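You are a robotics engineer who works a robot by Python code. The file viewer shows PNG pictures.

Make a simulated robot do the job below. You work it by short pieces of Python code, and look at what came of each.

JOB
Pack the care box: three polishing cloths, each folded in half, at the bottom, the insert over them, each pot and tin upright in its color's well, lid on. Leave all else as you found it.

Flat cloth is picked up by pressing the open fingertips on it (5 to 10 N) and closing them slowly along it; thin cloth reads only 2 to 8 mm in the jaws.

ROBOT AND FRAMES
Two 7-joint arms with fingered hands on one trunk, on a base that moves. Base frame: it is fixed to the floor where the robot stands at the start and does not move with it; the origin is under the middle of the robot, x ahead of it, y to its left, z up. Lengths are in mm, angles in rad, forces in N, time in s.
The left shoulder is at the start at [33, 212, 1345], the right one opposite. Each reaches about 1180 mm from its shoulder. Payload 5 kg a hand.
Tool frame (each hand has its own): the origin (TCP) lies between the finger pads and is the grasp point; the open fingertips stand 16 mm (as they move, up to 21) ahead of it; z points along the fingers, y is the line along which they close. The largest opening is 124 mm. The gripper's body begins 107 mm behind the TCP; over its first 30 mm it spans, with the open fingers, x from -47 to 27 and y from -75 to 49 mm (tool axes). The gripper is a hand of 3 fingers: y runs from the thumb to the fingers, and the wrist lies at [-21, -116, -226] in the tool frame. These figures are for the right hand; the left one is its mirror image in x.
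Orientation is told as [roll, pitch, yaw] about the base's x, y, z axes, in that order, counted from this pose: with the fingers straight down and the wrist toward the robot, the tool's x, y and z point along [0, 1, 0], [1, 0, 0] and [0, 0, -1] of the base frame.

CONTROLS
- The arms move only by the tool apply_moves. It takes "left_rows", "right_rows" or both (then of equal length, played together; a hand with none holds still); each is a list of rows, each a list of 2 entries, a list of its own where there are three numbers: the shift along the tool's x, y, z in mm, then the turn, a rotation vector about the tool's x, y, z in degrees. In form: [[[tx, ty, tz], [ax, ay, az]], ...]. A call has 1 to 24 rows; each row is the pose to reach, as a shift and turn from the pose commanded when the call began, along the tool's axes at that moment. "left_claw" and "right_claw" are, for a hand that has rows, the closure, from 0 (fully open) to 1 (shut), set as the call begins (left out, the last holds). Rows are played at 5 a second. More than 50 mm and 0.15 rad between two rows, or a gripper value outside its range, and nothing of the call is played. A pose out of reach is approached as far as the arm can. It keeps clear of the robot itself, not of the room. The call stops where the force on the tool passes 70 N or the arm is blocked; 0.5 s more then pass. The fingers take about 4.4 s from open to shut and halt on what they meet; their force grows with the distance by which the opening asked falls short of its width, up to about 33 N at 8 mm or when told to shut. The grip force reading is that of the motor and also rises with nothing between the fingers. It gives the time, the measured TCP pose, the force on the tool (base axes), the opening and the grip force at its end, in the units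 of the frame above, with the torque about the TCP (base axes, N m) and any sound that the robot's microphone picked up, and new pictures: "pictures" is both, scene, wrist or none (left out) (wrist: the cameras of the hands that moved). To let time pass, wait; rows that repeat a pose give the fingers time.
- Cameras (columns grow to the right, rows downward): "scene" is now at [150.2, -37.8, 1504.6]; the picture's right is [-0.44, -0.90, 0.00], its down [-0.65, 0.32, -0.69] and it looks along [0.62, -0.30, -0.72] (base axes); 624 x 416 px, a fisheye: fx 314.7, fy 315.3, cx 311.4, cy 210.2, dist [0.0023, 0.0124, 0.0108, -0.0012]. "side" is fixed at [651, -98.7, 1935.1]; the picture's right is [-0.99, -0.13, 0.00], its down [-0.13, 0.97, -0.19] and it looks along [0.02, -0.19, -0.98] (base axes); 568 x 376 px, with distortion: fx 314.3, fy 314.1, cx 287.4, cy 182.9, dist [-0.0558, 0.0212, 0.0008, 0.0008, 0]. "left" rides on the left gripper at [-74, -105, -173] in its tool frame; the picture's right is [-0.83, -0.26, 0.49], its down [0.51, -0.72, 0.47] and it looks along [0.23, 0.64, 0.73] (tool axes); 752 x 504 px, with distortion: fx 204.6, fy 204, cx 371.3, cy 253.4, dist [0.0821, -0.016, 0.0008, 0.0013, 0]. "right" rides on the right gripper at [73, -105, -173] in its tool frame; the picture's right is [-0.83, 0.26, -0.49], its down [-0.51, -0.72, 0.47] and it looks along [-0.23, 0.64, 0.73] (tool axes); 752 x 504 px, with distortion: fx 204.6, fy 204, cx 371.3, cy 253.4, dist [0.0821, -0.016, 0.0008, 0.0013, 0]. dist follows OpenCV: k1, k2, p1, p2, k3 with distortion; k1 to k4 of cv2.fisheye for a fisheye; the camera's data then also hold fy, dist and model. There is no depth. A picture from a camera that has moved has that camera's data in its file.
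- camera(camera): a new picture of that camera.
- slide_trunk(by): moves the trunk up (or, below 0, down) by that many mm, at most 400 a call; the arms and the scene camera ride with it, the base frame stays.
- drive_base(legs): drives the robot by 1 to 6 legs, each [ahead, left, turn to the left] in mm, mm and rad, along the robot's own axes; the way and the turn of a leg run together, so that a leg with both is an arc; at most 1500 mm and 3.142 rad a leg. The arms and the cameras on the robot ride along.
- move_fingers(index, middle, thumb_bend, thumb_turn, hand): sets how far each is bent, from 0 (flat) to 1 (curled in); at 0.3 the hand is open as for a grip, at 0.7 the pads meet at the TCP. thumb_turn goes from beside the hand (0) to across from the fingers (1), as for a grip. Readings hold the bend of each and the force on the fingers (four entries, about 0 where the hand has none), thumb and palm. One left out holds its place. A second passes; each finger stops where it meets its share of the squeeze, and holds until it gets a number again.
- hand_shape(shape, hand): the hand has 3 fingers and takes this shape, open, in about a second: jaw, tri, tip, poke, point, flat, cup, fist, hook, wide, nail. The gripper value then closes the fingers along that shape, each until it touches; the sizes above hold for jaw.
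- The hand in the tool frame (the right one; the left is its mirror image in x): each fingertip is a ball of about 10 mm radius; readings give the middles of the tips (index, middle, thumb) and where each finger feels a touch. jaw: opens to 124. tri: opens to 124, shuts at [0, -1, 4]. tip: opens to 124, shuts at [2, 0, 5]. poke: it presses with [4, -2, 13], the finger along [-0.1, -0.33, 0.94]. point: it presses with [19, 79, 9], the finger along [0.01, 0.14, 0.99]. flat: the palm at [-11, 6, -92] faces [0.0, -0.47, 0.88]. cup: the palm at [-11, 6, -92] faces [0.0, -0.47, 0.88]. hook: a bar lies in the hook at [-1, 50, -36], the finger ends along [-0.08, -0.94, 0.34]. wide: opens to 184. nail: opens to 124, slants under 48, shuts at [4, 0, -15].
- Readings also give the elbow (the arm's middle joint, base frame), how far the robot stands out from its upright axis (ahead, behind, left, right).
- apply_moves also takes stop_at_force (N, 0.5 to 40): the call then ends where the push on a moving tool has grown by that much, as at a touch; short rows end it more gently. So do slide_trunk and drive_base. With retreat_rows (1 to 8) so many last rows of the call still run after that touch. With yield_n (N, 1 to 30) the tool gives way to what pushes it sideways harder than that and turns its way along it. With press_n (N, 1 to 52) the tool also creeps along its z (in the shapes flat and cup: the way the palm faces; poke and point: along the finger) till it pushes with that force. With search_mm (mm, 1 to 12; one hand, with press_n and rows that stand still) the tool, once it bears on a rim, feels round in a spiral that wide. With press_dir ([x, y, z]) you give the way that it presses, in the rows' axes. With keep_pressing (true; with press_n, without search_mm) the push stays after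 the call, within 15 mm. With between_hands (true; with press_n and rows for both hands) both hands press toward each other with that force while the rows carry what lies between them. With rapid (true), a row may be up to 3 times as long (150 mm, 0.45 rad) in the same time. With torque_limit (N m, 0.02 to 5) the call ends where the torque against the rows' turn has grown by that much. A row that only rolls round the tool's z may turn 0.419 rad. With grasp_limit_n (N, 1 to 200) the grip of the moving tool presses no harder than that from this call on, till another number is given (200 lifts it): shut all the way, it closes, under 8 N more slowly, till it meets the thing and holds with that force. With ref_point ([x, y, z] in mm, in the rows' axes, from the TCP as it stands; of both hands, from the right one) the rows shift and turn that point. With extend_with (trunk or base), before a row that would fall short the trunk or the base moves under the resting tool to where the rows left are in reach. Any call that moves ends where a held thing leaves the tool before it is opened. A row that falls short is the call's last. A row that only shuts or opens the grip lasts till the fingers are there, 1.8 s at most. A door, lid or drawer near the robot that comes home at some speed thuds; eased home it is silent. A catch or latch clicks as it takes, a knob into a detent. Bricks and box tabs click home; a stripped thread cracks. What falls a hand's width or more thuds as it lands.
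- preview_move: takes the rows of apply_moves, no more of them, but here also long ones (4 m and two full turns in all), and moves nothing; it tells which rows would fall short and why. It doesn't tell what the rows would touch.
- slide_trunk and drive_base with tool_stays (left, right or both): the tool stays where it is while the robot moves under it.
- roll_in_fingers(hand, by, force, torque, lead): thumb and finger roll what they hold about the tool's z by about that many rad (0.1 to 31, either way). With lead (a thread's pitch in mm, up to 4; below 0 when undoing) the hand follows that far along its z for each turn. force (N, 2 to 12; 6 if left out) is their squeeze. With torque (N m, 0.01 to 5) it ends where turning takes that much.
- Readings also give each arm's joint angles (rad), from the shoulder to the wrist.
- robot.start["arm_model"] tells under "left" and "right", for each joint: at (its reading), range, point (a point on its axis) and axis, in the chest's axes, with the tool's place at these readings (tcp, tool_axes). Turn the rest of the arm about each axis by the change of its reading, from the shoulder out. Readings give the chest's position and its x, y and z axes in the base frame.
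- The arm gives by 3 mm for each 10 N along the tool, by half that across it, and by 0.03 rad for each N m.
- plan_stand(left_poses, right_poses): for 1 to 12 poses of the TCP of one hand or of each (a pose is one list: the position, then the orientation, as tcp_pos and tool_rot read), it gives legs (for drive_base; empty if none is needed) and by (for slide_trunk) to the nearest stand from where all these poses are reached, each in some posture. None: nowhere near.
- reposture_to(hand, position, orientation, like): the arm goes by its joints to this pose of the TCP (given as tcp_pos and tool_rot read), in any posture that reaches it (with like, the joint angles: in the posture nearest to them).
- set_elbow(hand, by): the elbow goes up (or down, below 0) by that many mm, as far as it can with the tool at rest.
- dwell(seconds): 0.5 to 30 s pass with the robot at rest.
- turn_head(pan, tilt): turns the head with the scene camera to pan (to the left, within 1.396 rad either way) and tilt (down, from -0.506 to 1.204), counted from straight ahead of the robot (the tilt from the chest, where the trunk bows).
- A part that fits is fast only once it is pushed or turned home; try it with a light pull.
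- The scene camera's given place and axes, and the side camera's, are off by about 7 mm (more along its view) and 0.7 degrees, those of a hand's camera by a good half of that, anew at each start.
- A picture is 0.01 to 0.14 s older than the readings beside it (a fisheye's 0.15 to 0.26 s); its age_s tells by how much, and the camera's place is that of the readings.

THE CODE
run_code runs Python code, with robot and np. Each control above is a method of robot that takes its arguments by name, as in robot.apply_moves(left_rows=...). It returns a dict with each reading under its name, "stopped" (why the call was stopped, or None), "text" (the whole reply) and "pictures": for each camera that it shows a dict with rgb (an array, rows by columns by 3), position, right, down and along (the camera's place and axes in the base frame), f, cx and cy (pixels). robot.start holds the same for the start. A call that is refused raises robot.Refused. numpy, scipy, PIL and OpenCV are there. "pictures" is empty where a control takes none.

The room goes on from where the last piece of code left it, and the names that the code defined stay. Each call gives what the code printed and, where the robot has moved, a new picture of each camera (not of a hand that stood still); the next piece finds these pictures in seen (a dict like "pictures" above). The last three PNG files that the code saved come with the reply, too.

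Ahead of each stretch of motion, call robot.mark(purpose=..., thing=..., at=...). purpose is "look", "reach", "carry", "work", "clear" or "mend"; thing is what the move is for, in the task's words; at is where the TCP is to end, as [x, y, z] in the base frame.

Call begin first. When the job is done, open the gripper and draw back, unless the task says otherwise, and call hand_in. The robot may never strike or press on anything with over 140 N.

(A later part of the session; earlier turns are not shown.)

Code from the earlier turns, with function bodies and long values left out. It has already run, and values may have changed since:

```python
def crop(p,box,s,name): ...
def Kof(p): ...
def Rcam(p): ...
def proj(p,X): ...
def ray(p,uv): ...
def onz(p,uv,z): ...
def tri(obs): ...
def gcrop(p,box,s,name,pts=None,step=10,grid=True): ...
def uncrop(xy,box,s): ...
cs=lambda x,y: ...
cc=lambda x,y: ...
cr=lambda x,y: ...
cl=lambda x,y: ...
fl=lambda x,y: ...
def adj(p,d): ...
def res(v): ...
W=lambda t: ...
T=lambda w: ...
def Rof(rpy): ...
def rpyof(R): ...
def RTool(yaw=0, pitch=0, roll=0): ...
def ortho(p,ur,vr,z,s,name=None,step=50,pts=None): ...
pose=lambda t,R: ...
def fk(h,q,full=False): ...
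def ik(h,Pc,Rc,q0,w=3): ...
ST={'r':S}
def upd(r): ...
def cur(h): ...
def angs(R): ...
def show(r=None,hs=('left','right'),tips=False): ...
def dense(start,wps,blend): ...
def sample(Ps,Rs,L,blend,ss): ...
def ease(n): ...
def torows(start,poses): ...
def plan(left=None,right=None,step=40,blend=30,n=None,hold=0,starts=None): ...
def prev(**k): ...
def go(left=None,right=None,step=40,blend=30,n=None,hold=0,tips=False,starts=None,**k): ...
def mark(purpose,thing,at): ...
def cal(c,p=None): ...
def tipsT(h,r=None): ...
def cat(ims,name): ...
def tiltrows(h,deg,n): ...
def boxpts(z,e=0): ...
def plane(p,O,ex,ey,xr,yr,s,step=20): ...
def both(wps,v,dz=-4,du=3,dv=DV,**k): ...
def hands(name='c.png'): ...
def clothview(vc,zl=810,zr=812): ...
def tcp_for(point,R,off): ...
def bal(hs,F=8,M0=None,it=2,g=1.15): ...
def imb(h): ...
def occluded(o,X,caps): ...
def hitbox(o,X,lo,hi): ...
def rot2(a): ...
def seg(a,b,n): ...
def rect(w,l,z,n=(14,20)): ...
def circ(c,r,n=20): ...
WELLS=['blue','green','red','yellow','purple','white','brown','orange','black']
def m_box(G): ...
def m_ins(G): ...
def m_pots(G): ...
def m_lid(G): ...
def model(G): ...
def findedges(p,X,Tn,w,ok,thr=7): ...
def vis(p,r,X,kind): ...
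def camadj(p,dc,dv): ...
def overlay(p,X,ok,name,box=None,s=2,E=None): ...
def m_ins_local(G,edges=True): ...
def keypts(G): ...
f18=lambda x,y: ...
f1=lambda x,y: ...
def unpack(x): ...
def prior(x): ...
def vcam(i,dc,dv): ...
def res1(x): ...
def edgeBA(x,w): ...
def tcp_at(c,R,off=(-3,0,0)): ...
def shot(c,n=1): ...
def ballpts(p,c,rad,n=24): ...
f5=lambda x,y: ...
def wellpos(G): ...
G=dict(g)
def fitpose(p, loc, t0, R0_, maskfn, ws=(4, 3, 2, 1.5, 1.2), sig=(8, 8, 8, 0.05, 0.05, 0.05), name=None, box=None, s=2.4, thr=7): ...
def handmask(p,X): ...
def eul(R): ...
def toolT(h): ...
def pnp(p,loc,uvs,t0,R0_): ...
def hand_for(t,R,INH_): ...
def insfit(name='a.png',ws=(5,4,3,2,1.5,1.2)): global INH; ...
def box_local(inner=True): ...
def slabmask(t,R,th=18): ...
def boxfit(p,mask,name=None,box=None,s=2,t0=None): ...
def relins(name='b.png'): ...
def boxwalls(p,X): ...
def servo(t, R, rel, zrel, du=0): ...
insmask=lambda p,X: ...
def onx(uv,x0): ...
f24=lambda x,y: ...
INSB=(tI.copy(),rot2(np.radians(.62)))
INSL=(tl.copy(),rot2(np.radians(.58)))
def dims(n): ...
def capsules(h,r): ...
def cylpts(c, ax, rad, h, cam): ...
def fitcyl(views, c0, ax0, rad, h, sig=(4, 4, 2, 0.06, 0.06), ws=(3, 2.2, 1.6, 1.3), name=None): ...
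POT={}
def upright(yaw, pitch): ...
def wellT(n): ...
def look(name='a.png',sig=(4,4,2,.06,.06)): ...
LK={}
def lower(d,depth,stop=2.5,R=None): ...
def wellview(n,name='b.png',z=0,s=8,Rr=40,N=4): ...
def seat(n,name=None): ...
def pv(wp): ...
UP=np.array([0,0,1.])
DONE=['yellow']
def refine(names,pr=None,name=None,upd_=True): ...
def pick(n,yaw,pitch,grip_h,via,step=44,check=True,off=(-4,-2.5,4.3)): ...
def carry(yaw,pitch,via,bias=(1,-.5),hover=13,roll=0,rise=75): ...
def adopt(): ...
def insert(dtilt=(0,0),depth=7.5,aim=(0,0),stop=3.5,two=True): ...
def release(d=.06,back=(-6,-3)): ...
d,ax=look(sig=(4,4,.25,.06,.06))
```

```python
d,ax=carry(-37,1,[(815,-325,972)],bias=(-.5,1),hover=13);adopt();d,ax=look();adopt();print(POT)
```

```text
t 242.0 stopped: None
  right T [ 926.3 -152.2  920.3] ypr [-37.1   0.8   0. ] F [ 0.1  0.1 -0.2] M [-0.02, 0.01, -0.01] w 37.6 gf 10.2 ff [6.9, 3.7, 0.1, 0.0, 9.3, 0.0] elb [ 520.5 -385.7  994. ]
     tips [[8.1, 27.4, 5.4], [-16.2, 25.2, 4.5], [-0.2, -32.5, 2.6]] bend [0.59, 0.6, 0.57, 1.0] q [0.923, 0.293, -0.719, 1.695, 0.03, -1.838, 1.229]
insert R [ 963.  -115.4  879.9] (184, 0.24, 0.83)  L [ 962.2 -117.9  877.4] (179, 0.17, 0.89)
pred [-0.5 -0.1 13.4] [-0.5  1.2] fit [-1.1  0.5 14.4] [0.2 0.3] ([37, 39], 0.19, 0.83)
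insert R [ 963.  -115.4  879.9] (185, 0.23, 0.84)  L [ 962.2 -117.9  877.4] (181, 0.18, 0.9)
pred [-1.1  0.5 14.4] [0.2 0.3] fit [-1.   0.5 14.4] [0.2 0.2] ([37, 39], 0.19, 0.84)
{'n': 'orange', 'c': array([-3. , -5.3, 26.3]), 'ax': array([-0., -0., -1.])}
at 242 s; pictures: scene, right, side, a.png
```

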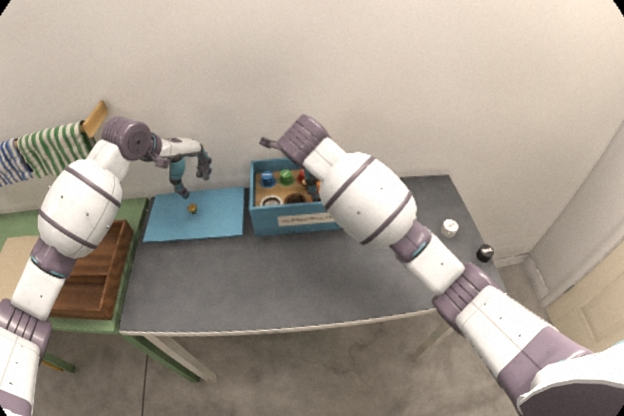

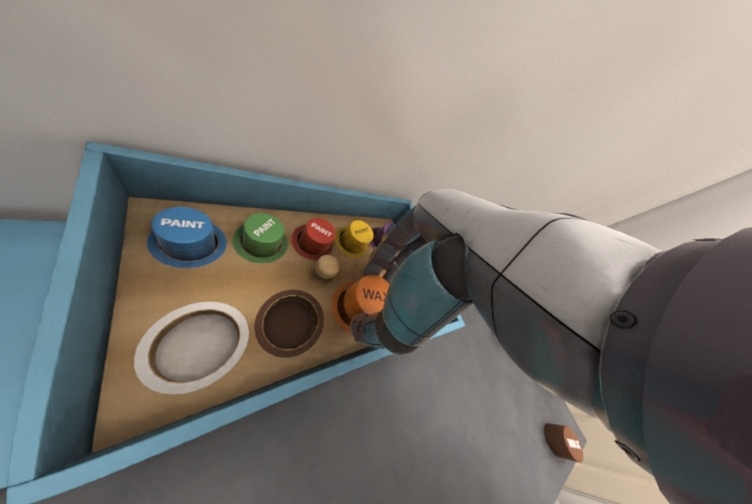

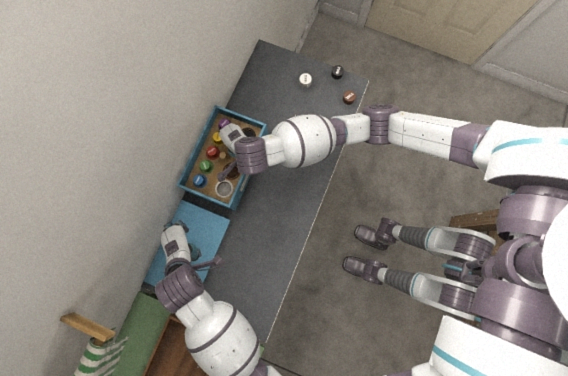

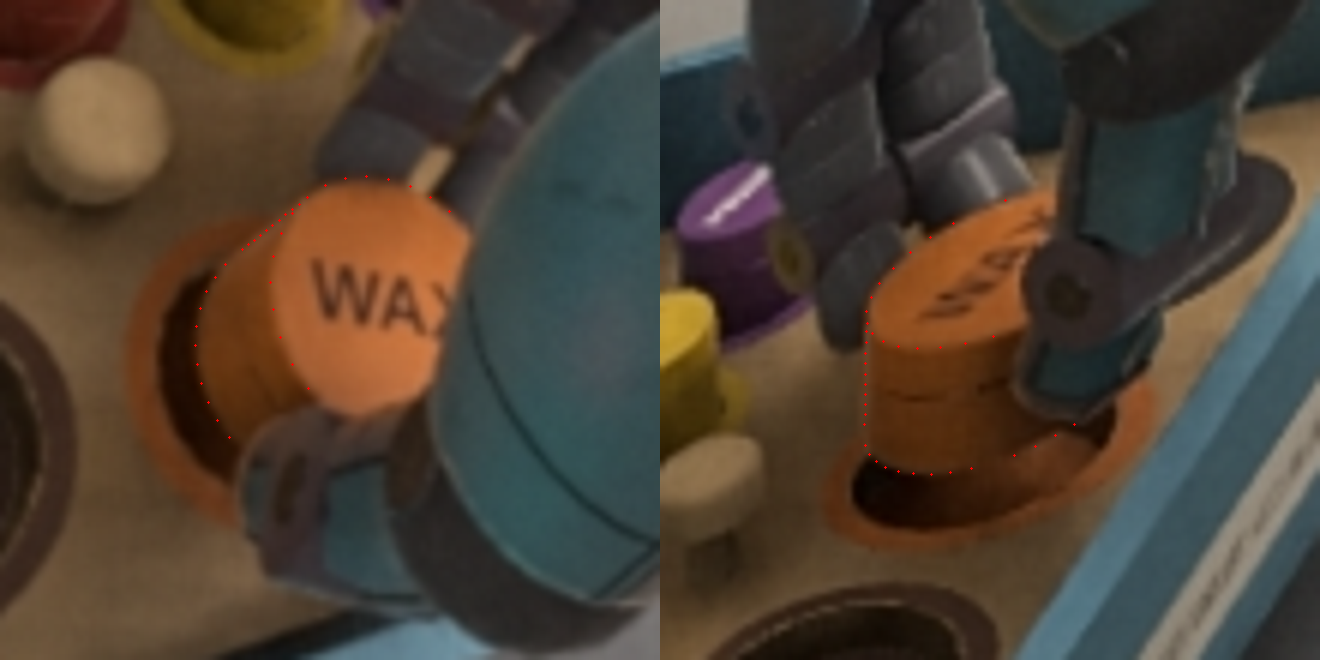

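```python
r=insert((0,0),depth=7,aim=(0,0));wellview('orange',Rr=50,s=6.4)
```

```text
t 242.8 stopped: None
  right T [ 926.9 -152.9  909.7] ypr [-37.2   0.9  -0. ] F [ 0.3  0.2 -0.2] M [-0.01, 0.05, -0.03] w 37.6 gf 10.3 ff [6.9, 3.6, 0.1, 0.1, 9.3, 0.1] elb [ 517.1 -385.5  990.6]
   foot off [-0.4 -0.3  3.8]
t 243.8 stopped: None
  right T [ 927.1 -152.7  898.8] ypr [-37.2   0.9  -0. ] F [ 0.5  0.1 -0.3] M [-0.02, 0.09, -0.02] w 37.6 gf 9.8 ff [7.1, 3.7, 0.0, 0.0, 9.2, 0.0] elb [ 512.9 -384.6  987.8]
     tips [[8.1, 27.4, 5.4], [-16.2, 25.2, 4.5], [-0.2, -32.5, 2.6]] bend [0.59, 0.6, 0.57, 1.0] q [0.902, 0.293, -0.723, 1.672, 0.017, -1.801, 1.236]
   foot off [-0.3 -0.1 -7.1]
at 244 s; pictures: scene, right, side, b.png
```

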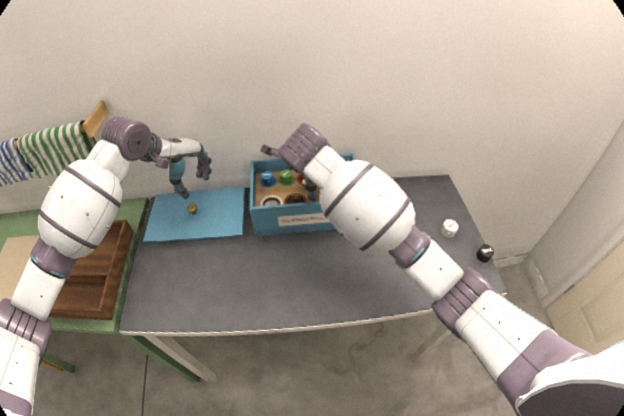

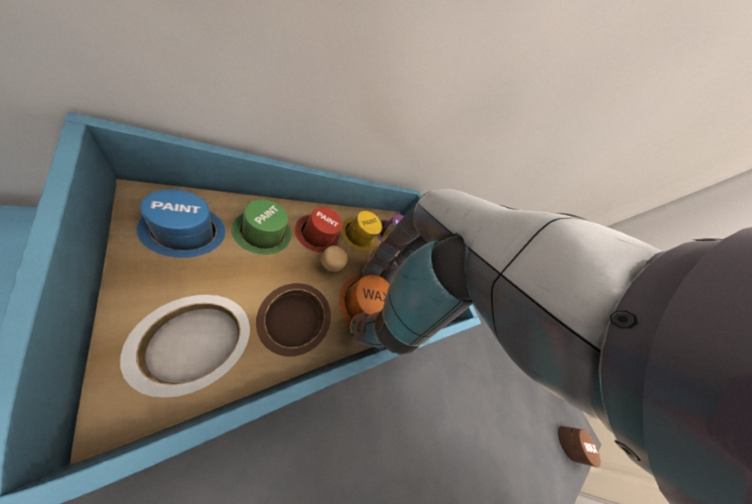

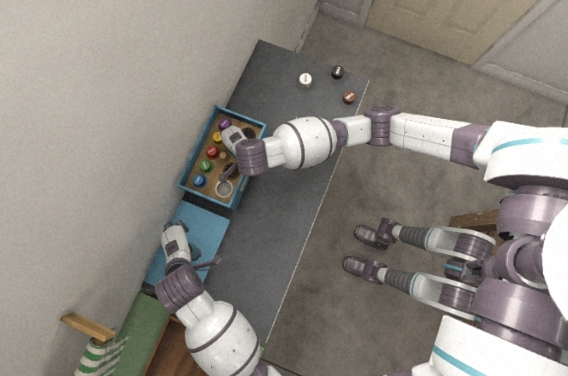

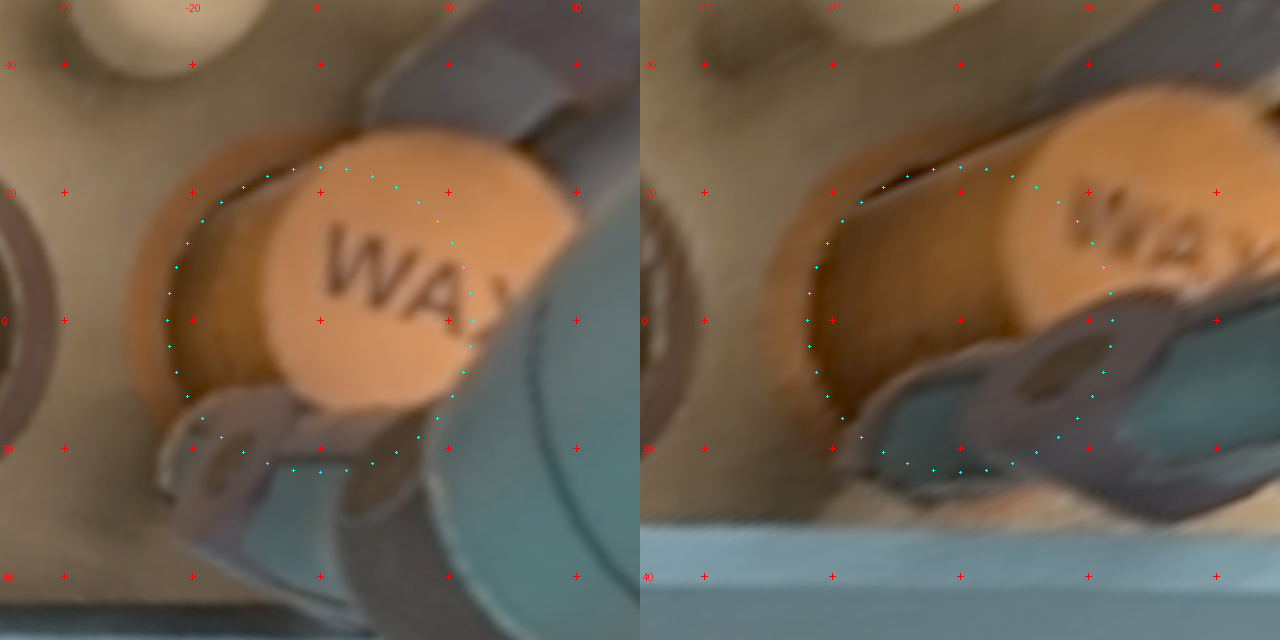

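```python
def release_t(d=.045,back=(-2,-5)):
    n=POT['n'];p,Rb=cur('right');mark('clear',n+' tin',p+[back[0],back[1],58]);b=ST['r']['right_bend']
    r=upd(robot.move_fingers(hand='right',index=round(b[0]-d,3),middle=round(b[1]-d,3)));show(hs=['right'],tips=True)
    r=go(right=[(p+[0,0,30],Rb),(p+[back[0],back[1],58],Rb)],step=28,blend=10)
    DONE.append(n);seat(n,'c.png');return r
r=release_t()
if not r['stopped']: pick('black',5,1,21,[(np.array([850,-290,968.]),RTool(-22,1))],check=False,off=(-3,-3.5,4.0))
```

```text
t 245.1 stopped: None
  right T [ 927.2 -152.8  899. ] ypr [-37.1   0.9   0. ] F [0.4 0.5 0.4] M [-0.05, 0.08, -0.05] w 51.0 gf 0.3 ff [0.0, 0.0, 0.0, 0.0, 0.1, 0.0] elb [ 512.9 -384.6  987.8]
     tips [[7.5, 32.9, 5.9], [-16.0, 32.3, 5.5], [-0.2, -31.3, 3.5]] bend [0.55, 0.55, 0.56, 1.0] q [0.902, 0.293, -0.723, 1.672, 0.017, -1.801, 1.236]
t 246.2 stopped: None
  right T [ 925.4 -157.1  956.8] ypr [-37.2   0.9   0.1] F [ 0.3  0.3 -0.1] M [-0.05, 0.04, -0.04] w 51.7 gf 0.1 ff [0.0, 0.0, 0.0, 0.0, 0.0, 0.2] elb [ 531.2 -388.  1005. ]
orange seat [  1.3  -1.3 -12.7] top [ 1.3 -1.5 17.6] [-0.  -0.3] ([30, 40], 0.19, 0.9)
t 249.7 stopped: None
  right T [ 718.3 -605.9  833.3] ypr [4.9 1.  0. ] F [ 0.4  0.2 -0.1] M [-0.04, 0.04, 0.0] w 57.8 gf 0.0 ff [0.1, 0.0, 0.0, 0.0, 0.0, 0.1] elb [ 180.8 -707.4 1151. ]
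t 251.4 stopped: None
  right T [ 718.4 -604.8  833.3] ypr [4.9 1.  0. ] F [0.5 0.1 0.2] M [-0.03, 0.05, -0.01] w 35.5 gf 7.5 ff [5.0, 1.6, 0.0, 0.1, 6.8, 0.0] elb [ 181.6 -707.1 1151.1]
     tips [[9.3, 27.2, 5.9], [-16.1, 27.6, 4.9], [0.7, -31.4, 4.3]] bend [0.59, 0.58, 0.57, 1.0] q [-0.086, 1.152, 0.059, 1.857, 0.97, -0.785, 0.215]
[[5.7, 20.0, 5.7], [-12.6, 19.7, 5.3], [-1.8, -22.8, 3.6]]
black at [ 713.5 -610.   806.3] moved [-2.1 -2.  -0. ] [-1. -0.] ([33], 0.22, 0.88) in hand [-4.7 -4.9 27.1] top [-4.6 -6.  -3.2]
at 251 s; pictures: scene, right, side, c.png, a.png
```

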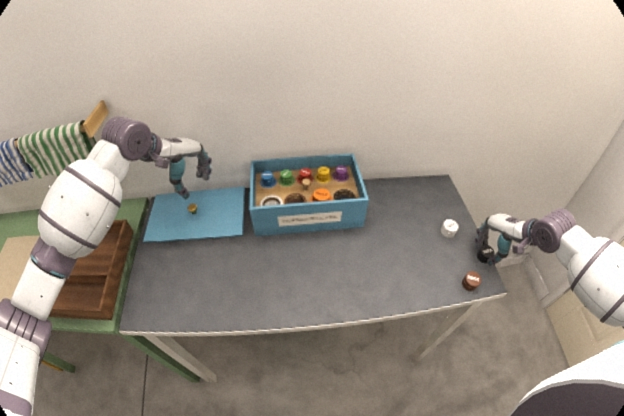

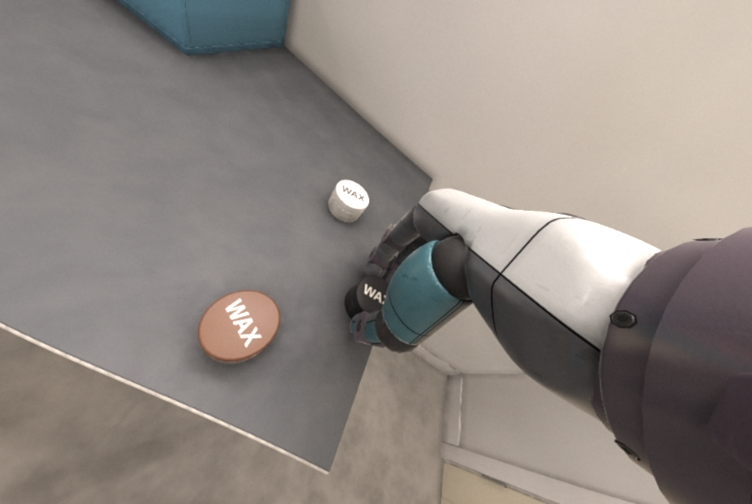

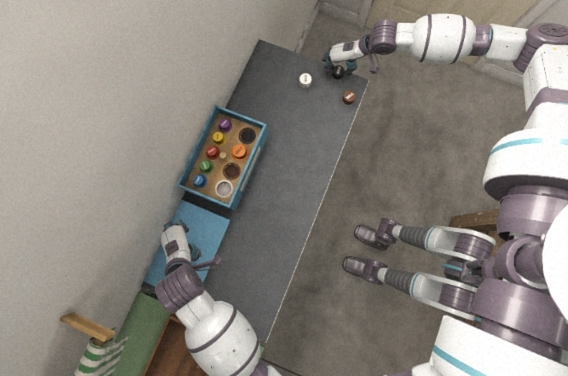

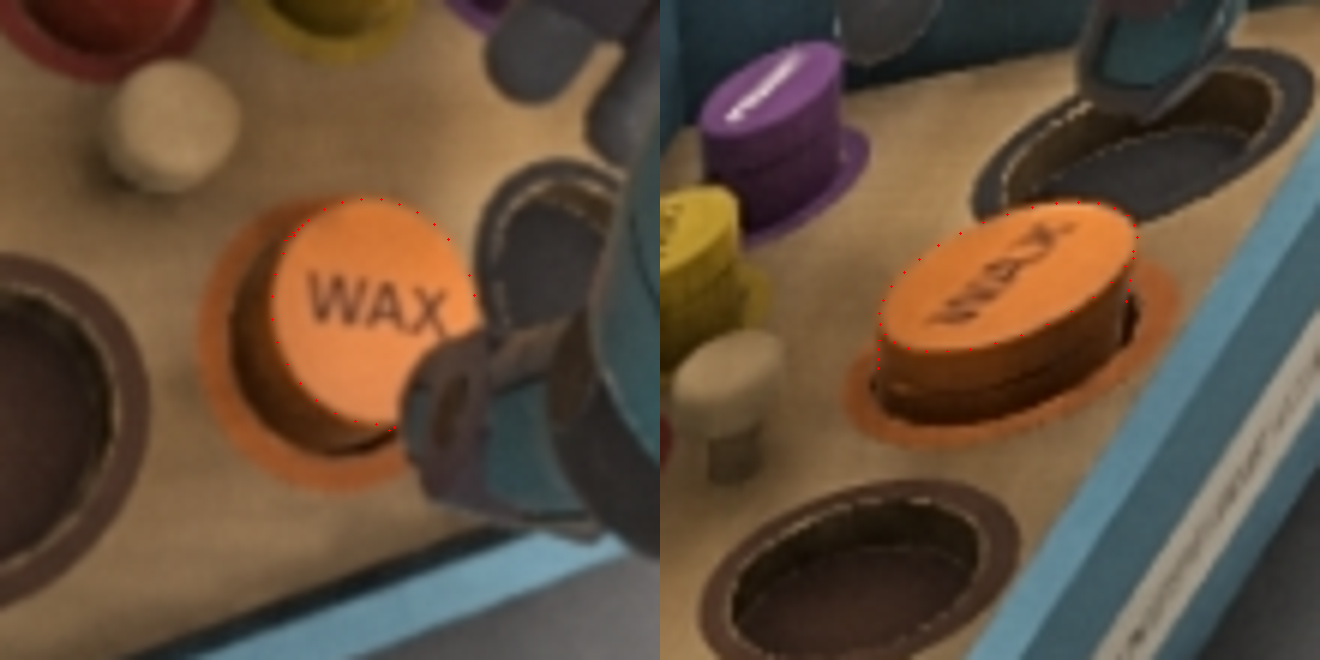

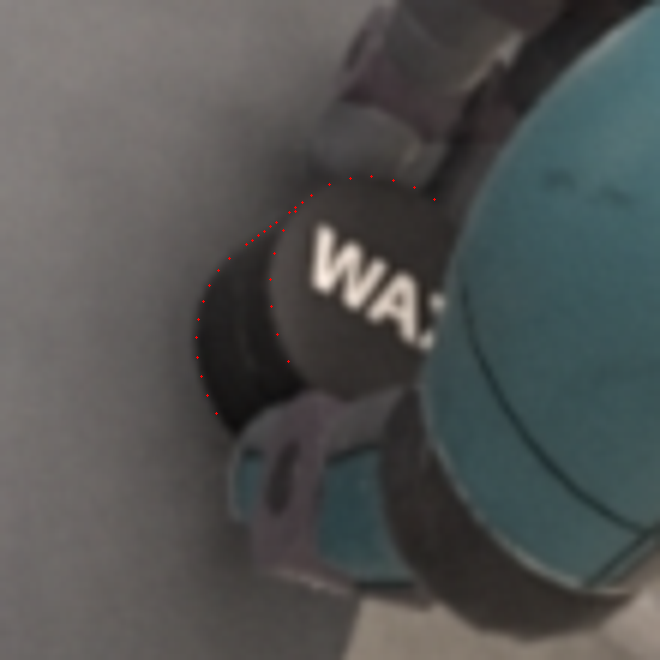

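```python
POT['c']=np.array([-4.2,-5.3,26.8])
d,ax=carry(45,1,[(np.array([815,-395,972.]))],bias=(.5,-1.5),hover=13);adopt();d,ax=look(sig=(4,4,.6,.04,.04));adopt();print(POT)
```

```text
t 255.0 stopped: None
  right T [ 922.3 -212.7  917.9] ypr [45.  1.  0.] F [ 0.2  0.4 -0.2] M [-0.07, 0.03, 0.01] w 35.5 gf 9.7 ff [7.3, 3.1, 0.0, 0.1, 9.6, 0.0] elb [ 484.7 -519.8 1038. ]
     tips [[9.5, 26.5, 4.8], [-14.9, 27.4, 4.7], [-0.2, -30.8, 2.7]] bend [0.59, 0.59, 0.57, 1.0] q [0.915, 0.593, -0.618, 1.655, 0.969, -1.253, -0.206]
insert R [ 964.1 -120.1  878.5] (153, 0.21, 0.89)  L [ 962.3 -117.9  877.5] (206, 0.19, 0.88)
pred [-2.2  2.5 13. ] [-0.8 -0.5] fit [-1.9  3.9 11.5] [-0.1 -0.1] ([32, 44], 0.36, 0.75)
insert R [ 964.2 -120.   878.3] (159, 0.22, 0.88)  L [ 962.2 -117.9  877.5] (200, 0.18, 0.9)
pred [-2.   3.8 11.6] [-0.2 -0.1] fit [-2.   3.9 11.4] [-0.1  0.1] ([31, 44], 0.34, 0.73)
{'n': 'black', 'c': array([-3.4, -4. , 28.6]), 'ax': array([ 0., -0., -1.])}
at 255 s; pictures: scene, right, side, a.png
```

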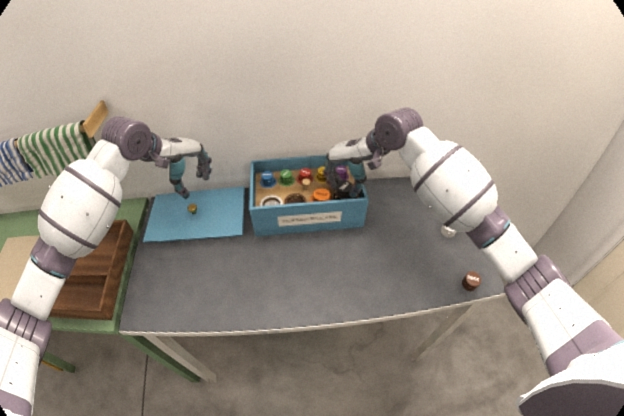

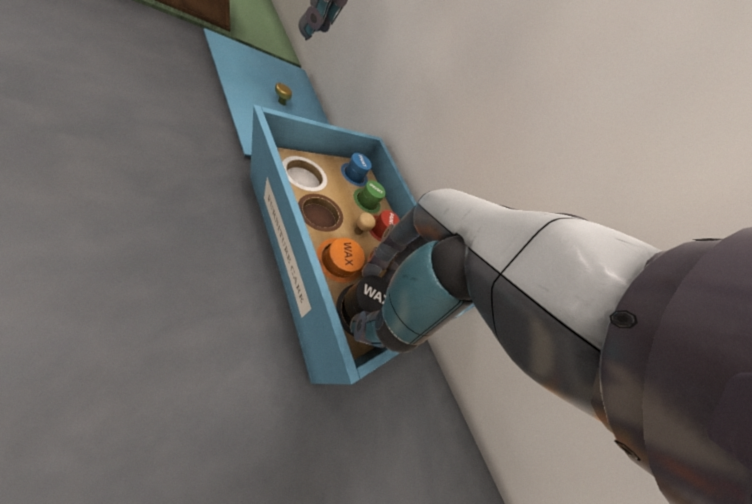

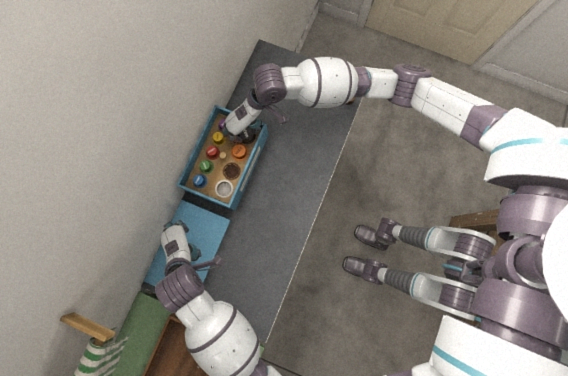

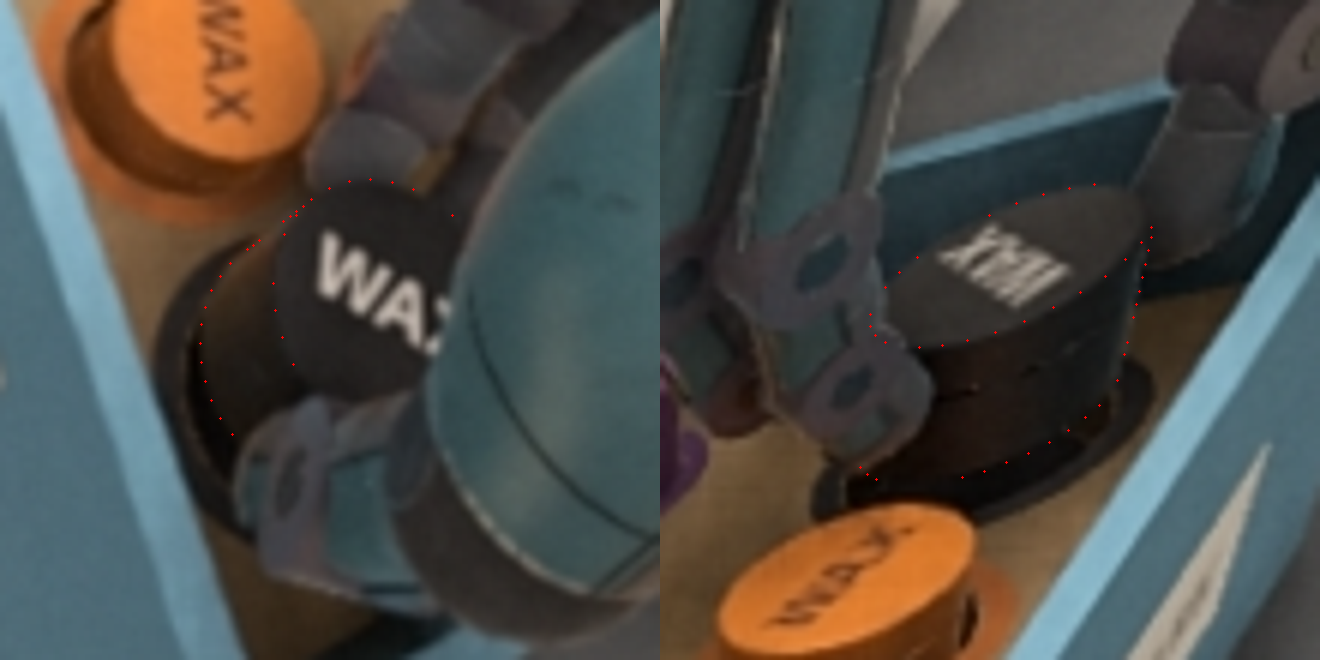

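```python
def cylhit(o,Y,c,rad,z0,z1):
    d=Y-o;a=(d[:,:2]**2).sum(1);oc=o[:2]-c[:2];b=d[:,:2]@oc;cc=oc@oc-rad**2;D=b*b-a*cc
    s=np.sqrt(np.maximum(D,0));t1=(-b-s)/a;t2=(-b+s)/a
    ta=(z1-o[2])/d[:,2];tb=(z0-o[2])/d[:,2];lo=np.maximum(t1,np.minimum(ta,tb));hi=np.minimum(np.minimum(t2,np.maximum(ta,tb)),1)
    return (D>0)&(lo<hi)
def itemmask(t,R,held=None,skip=()):
    def m(p,X):
        o=R.T@(T(p['position'])-t);Y=(T(X)-t)@R;bad=cylhit(o,Y,np.zeros(3),14.5,16,32)|cylhit(o,Y,np.zeros(3),8,0,18)
        for n in DONE:
            if n in skip: continue
            rad,h=dims(n);bad|=cylhit(o,Y,wellpos(G)[n],rad+3.5,-1,h-11)
        if held is not None:
            rad,h=dims(POT['n']);bad|=cylhit(o,Y,held,rad+4,held[2]-3,held[2]+h+3)
        return insmask(p,X)&~bad
    return m
def look(name='a.png',sig=(4,4,2,.06,.06),dbg=False):
    n=POT['n'];rad,h=dims(n);pr=shot('right',2);pl=shot('left',2);p,Rh=toolT('right');out=[]
    held=INSB[1].T@(p+Rh@POT['c']-INSB[0])
    for pic,I_,nm,bx in((pr,INSB,'b.png',(60,100,480,500)),(pl,INSL,'c.png',(380,40,640,260))):
        t,R,q=fitpose(pic,m_ins_local(G,False),I_[0],I_[1],itemmask(*I_,held),ws=(4,3,2),sig=(4,4,3,.01,.01,.01))
        out.append(fitpose(pic,m_ins_local(G,False),t,R,itemmask(t,R,held),ws=(2,1.5,1.2),sig=(4,4,3,.01,.01,.01),name=nm if dbg else None,box=bx,s=3))
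    (tr,Rr,qr),(tl,Rl,ql)=out
    print('insert R',tr,eul(Rr),qr,' L',tl,eul(Rl),ql)
    c0=Rr.T@(p+Rh@POT['c']-tr);a0=Rr.T@Rh@POT['ax'];w=wellpos(G)[n]
    vs=[(pr,tr,Rr,itemmask(tr,Rr)),(pl,tl,Rl,itemmask(tl,Rl))]
    c,ax,q=fitcyl(vs,c0,a0,rad,h,sig=sig,name=name)
    print('pred',c0-w,np.degrees(a0[:2]).round(1),'fit',c-w,np.degrees(ax[:2]).round(1),q)
    LK.update(c=c,ax=ax,tr=tr,Rr=Rr,tl=tl,Rl=Rl,vs=vs,w=w,c0=c0,a0=a0)
    return c-w,ax
POT['c']=np.array([-3.8,-4.8,27.])
d,ax=look(sig=(4,4,1,.04,.04),dbg=True);adopt();print(POT)
```

```text
insert R [ 964.2 -120.2  878.7] [1.02, -0.18, 0.1] (102, 0.18, 0.92)  L [ 962.3 -117.7  877.7] [0.72, -0.07, 0.07] (113, 0.13, 0.97)
pred [-2.2  3.2 12.6] [0.1 0.1] fit [-2.2  3.9 11.3] [0.2 0. ] ([31, 42], 0.29, 0.77)
{'n': 'black', 'c': array([-3.3, -4.3, 28.2]), 'ax': array([-0., -0., -1.])}
at 255 s; pictures: b.png, c.png, a.png
```

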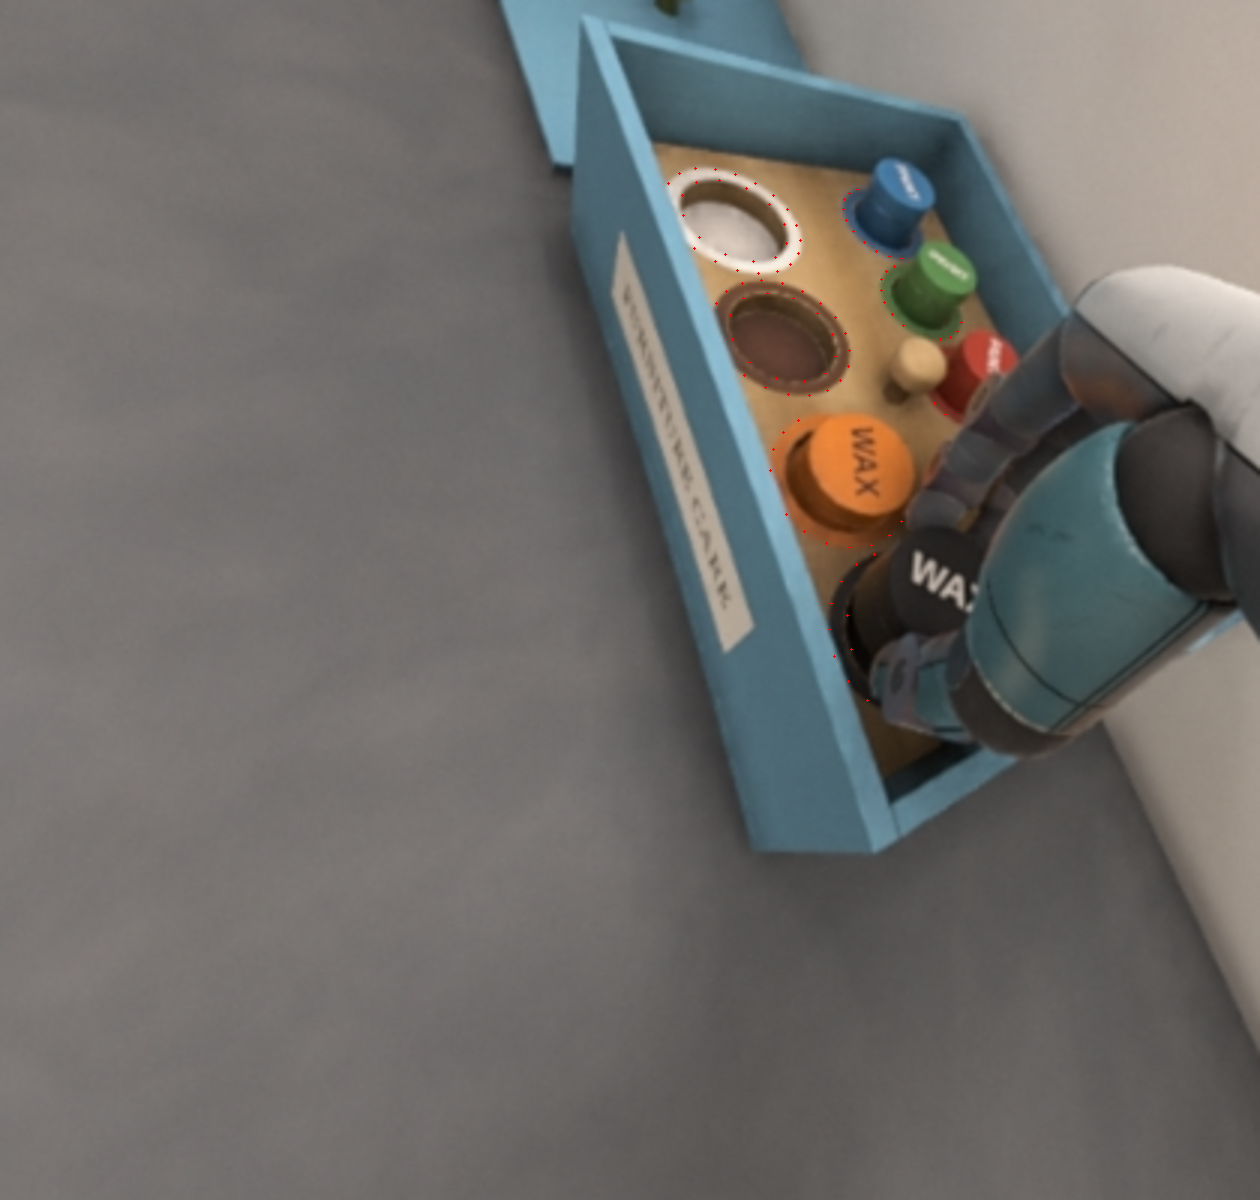

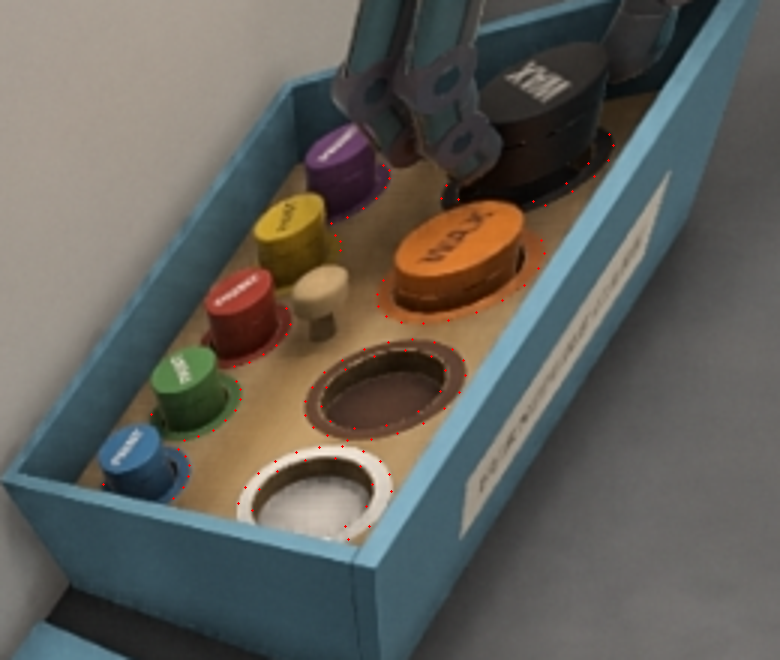

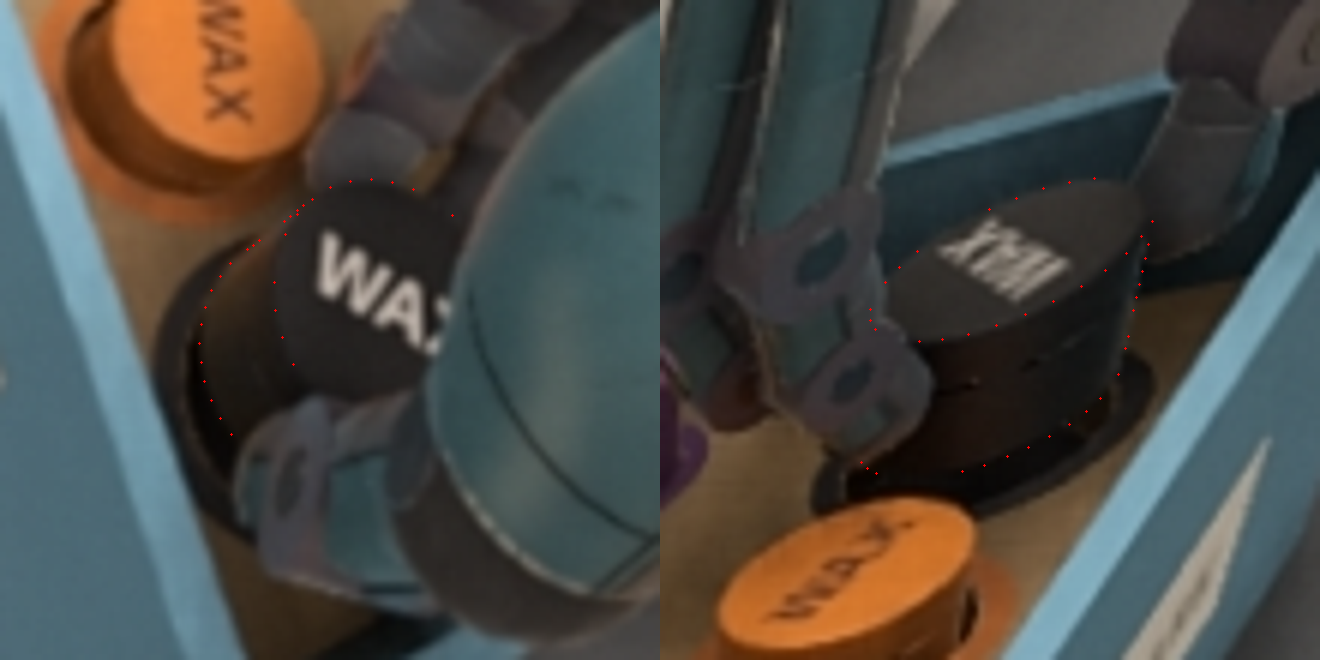

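```python
r=insert((0,0),depth=7.5,aim=(-.3,.3));wellview('black',Rr=50,s=6.4)
```

```text
t 255.8 stopped: None
  right T [ 923.9 -216.1  910.5] ypr [45.  1.  0.] F [ 0.4  0.4 -0.4] M [-0.08, 0.07, 0.02] w 35.5 gf 10.0 ff [7.4, 3.1, 0.1, 0.0, 9.6, 0.0] elb [ 482.7 -520.1 1037. ]
   foot off [-0.4  0.2  3.9]
t 257.1 stopped: None
  right T [ 924.6 -215.8  898.9] ypr [45.  1.  0.] F [ 0.2  0.3 -0.4] M [-0.07, 0.02, 0.01] w 38.0 gf 9.9 ff [8.3, 2.8, 0.0, 0.0, 9.8, 0.1] elb [ 480.8 -517.5 1033. ]
     tips [[8.2, 25.6, 4.2], [-15.5, 26.6, 3.9], [0.1, -32.1, 2.9]] bend [0.59, 0.59, 0.57, 1.0] q [0.899, 0.59, -0.621, 1.628, 0.965, -1.225, -0.229]
   foot off [ 0.2  0.4 -7.7]
at 257 s; pictures: scene, right, side, b.png
```

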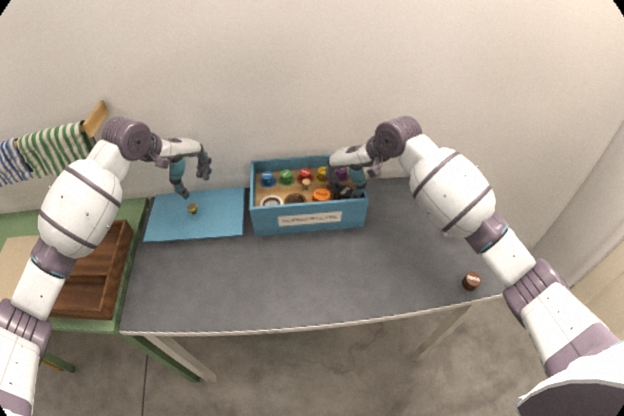

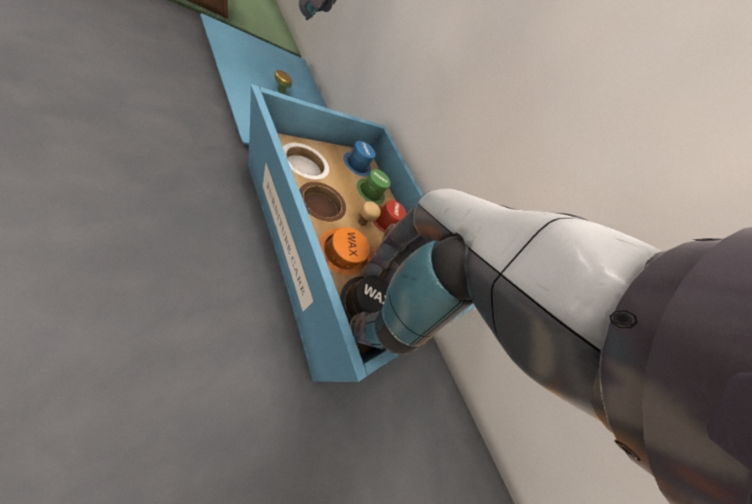

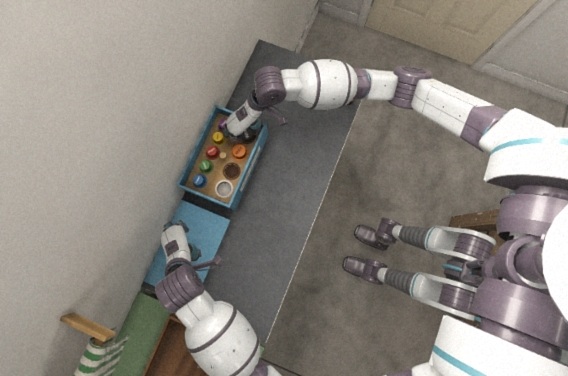

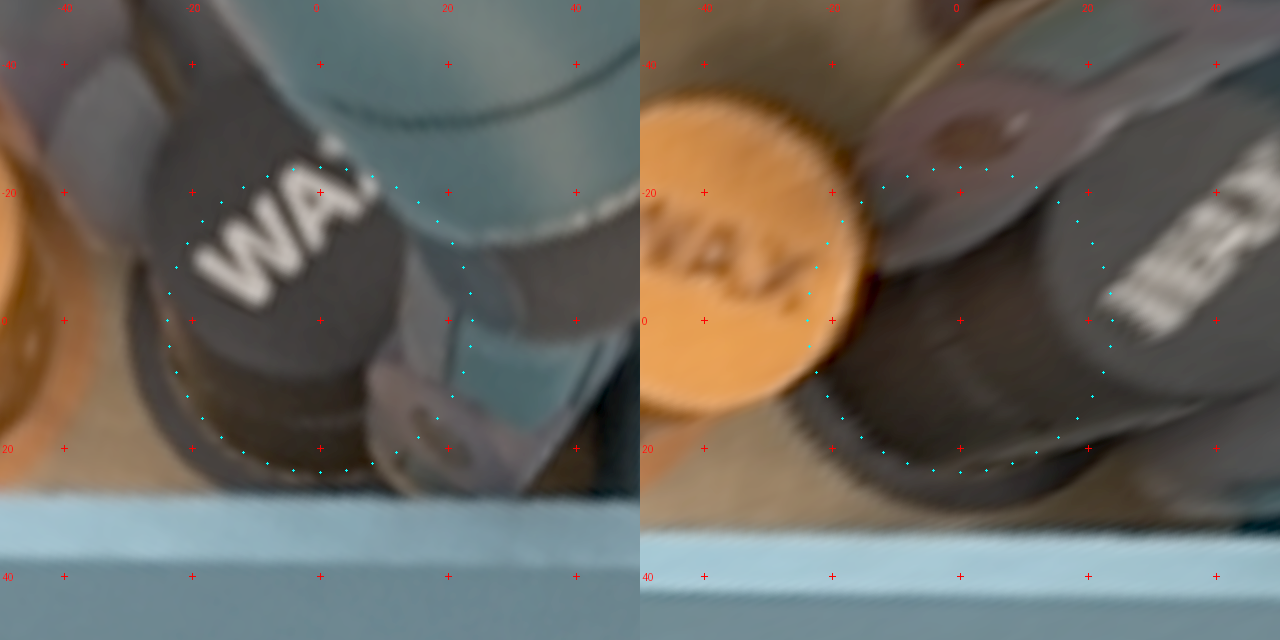

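```python
def seat(n,name=None):
    rad,h=dims(n);pr=shot('right');pl=shot('left');o=[]
    for pic,I_ in((pr,INSB),(pl,INSL)):
        t,R,q=fitpose(pic,m_ins_local(G,False),I_[0],I_[1],itemmask(*I_),ws=(4,3,2,1.5,1.2),sig=(4,4,3,.01,.01,.01))
        o.append((pic,t,R,(lambda t,R:lambda p,X:itemmask(t,R,skip=(n,))(p,X)&(((T(X)-t)@R)[:,2]>2))(t,R)))
    w=wellpos(G)[n];c,ax,q=fitcyl(o,w+[0,0,-13],UP,rad,h,sig=(2,2,4,.06,.06),name=name)
    print(n,'seat',c-w,'top',c-w+h*ax,np.degrees(ax[:2]).round(1),q)
r=release_t(.035,back=(-3,-4))
if not r['stopped']: pick('brown',5,1,21,[(np.array([840,-330,965.]),RTool(32,1))],check=False,off=(-3,-3.5,4.0))
```

```text
t 257.9 stopped: None
  right T [ 924.5 -215.8  899.3] ypr [45.  1.  0.] F [0.  0.3 0. ] M [-0.09, 0.04, 0.01] w 50.8 gf 0.0 ff [0.0, 0.1, 0.0, 0.1, 0.4, 0.0] elb [ 480.8 -517.5 1033. ]
     tips [[9.2, 33.2, 4.9], [-14.8, 34.2, 4.8], [0.1, -32.1, 2.9]] bend [0.55, 0.55, 0.55, 1.0] q [0.899, 0.59, -0.621, 1.628, 0.965, -1.225, -0.229]
t 259.0 stopped: None
  right T [ 921.6 -219.4  957.2] ypr [45.   0.9 -0.1] F [0.4 0.3 0.1] M [-0.07, 0.04, 0.02] w 49.8 gf 0.0 ff [0.0, 0.0, 0.0, 0.1, 0.1, 0.0] elb [ 492.8 -527.1 1051.8]
black seat [  0.6   1.  -12.9] top [ 1.7  1.1 17.4] [2.  0.1] ([27, 39], 0.26, 0.85)
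t 262.4 stopped: None
  right T [ 641.7 -523.3  832.2] ypr [ 5.   1.  -0.1] F [0.4 0.2 0.1] M [-0.06, 0.06, -0.01] w 58.6 gf 0.1 ff [0.1, 0.0, 0.0, 0.0, 0.1, 0.0] elb [ 105.1 -665.8 1097. ]
t 264.1 stopped: None
  right T [ 641.8 -523.1  832.5] ypr [ 5.   0.9 -0.1] F [ 0.7 -0.   0.4] M [-0.06, 0.05, -0.01] w 37.6 gf 10.0 ff [5.0, 3.9, 0.1, 0.0, 8.5, 0.0] elb [ 105.1 -665.8 1097. ]
     tips [[8.8, 27.8, 4.9], [-15.7, 26.7, 5.3], [-0.6, -31.2, 3.1]] bend [0.58, 0.59, 0.57, 1.0] q [-0.281, 0.962, 0.229, 2.121, 0.756, -0.927, 0.295]
[[6.7, 20.8, 5.1], [-13.2, 19.9, 5.4], [0.5, -23.2, 3.0]]
brown at [ 636.2 -527.   806.1] moved [-1.6 -2.  -0.2] [0.4 0.6] ([34], 0.25, 0.91) in hand [-3.3 -5.4 26.5] top [-3.1 -5.7 -3.8]
at 264 s; pictures: scene, right, side, c.png, a.png
```

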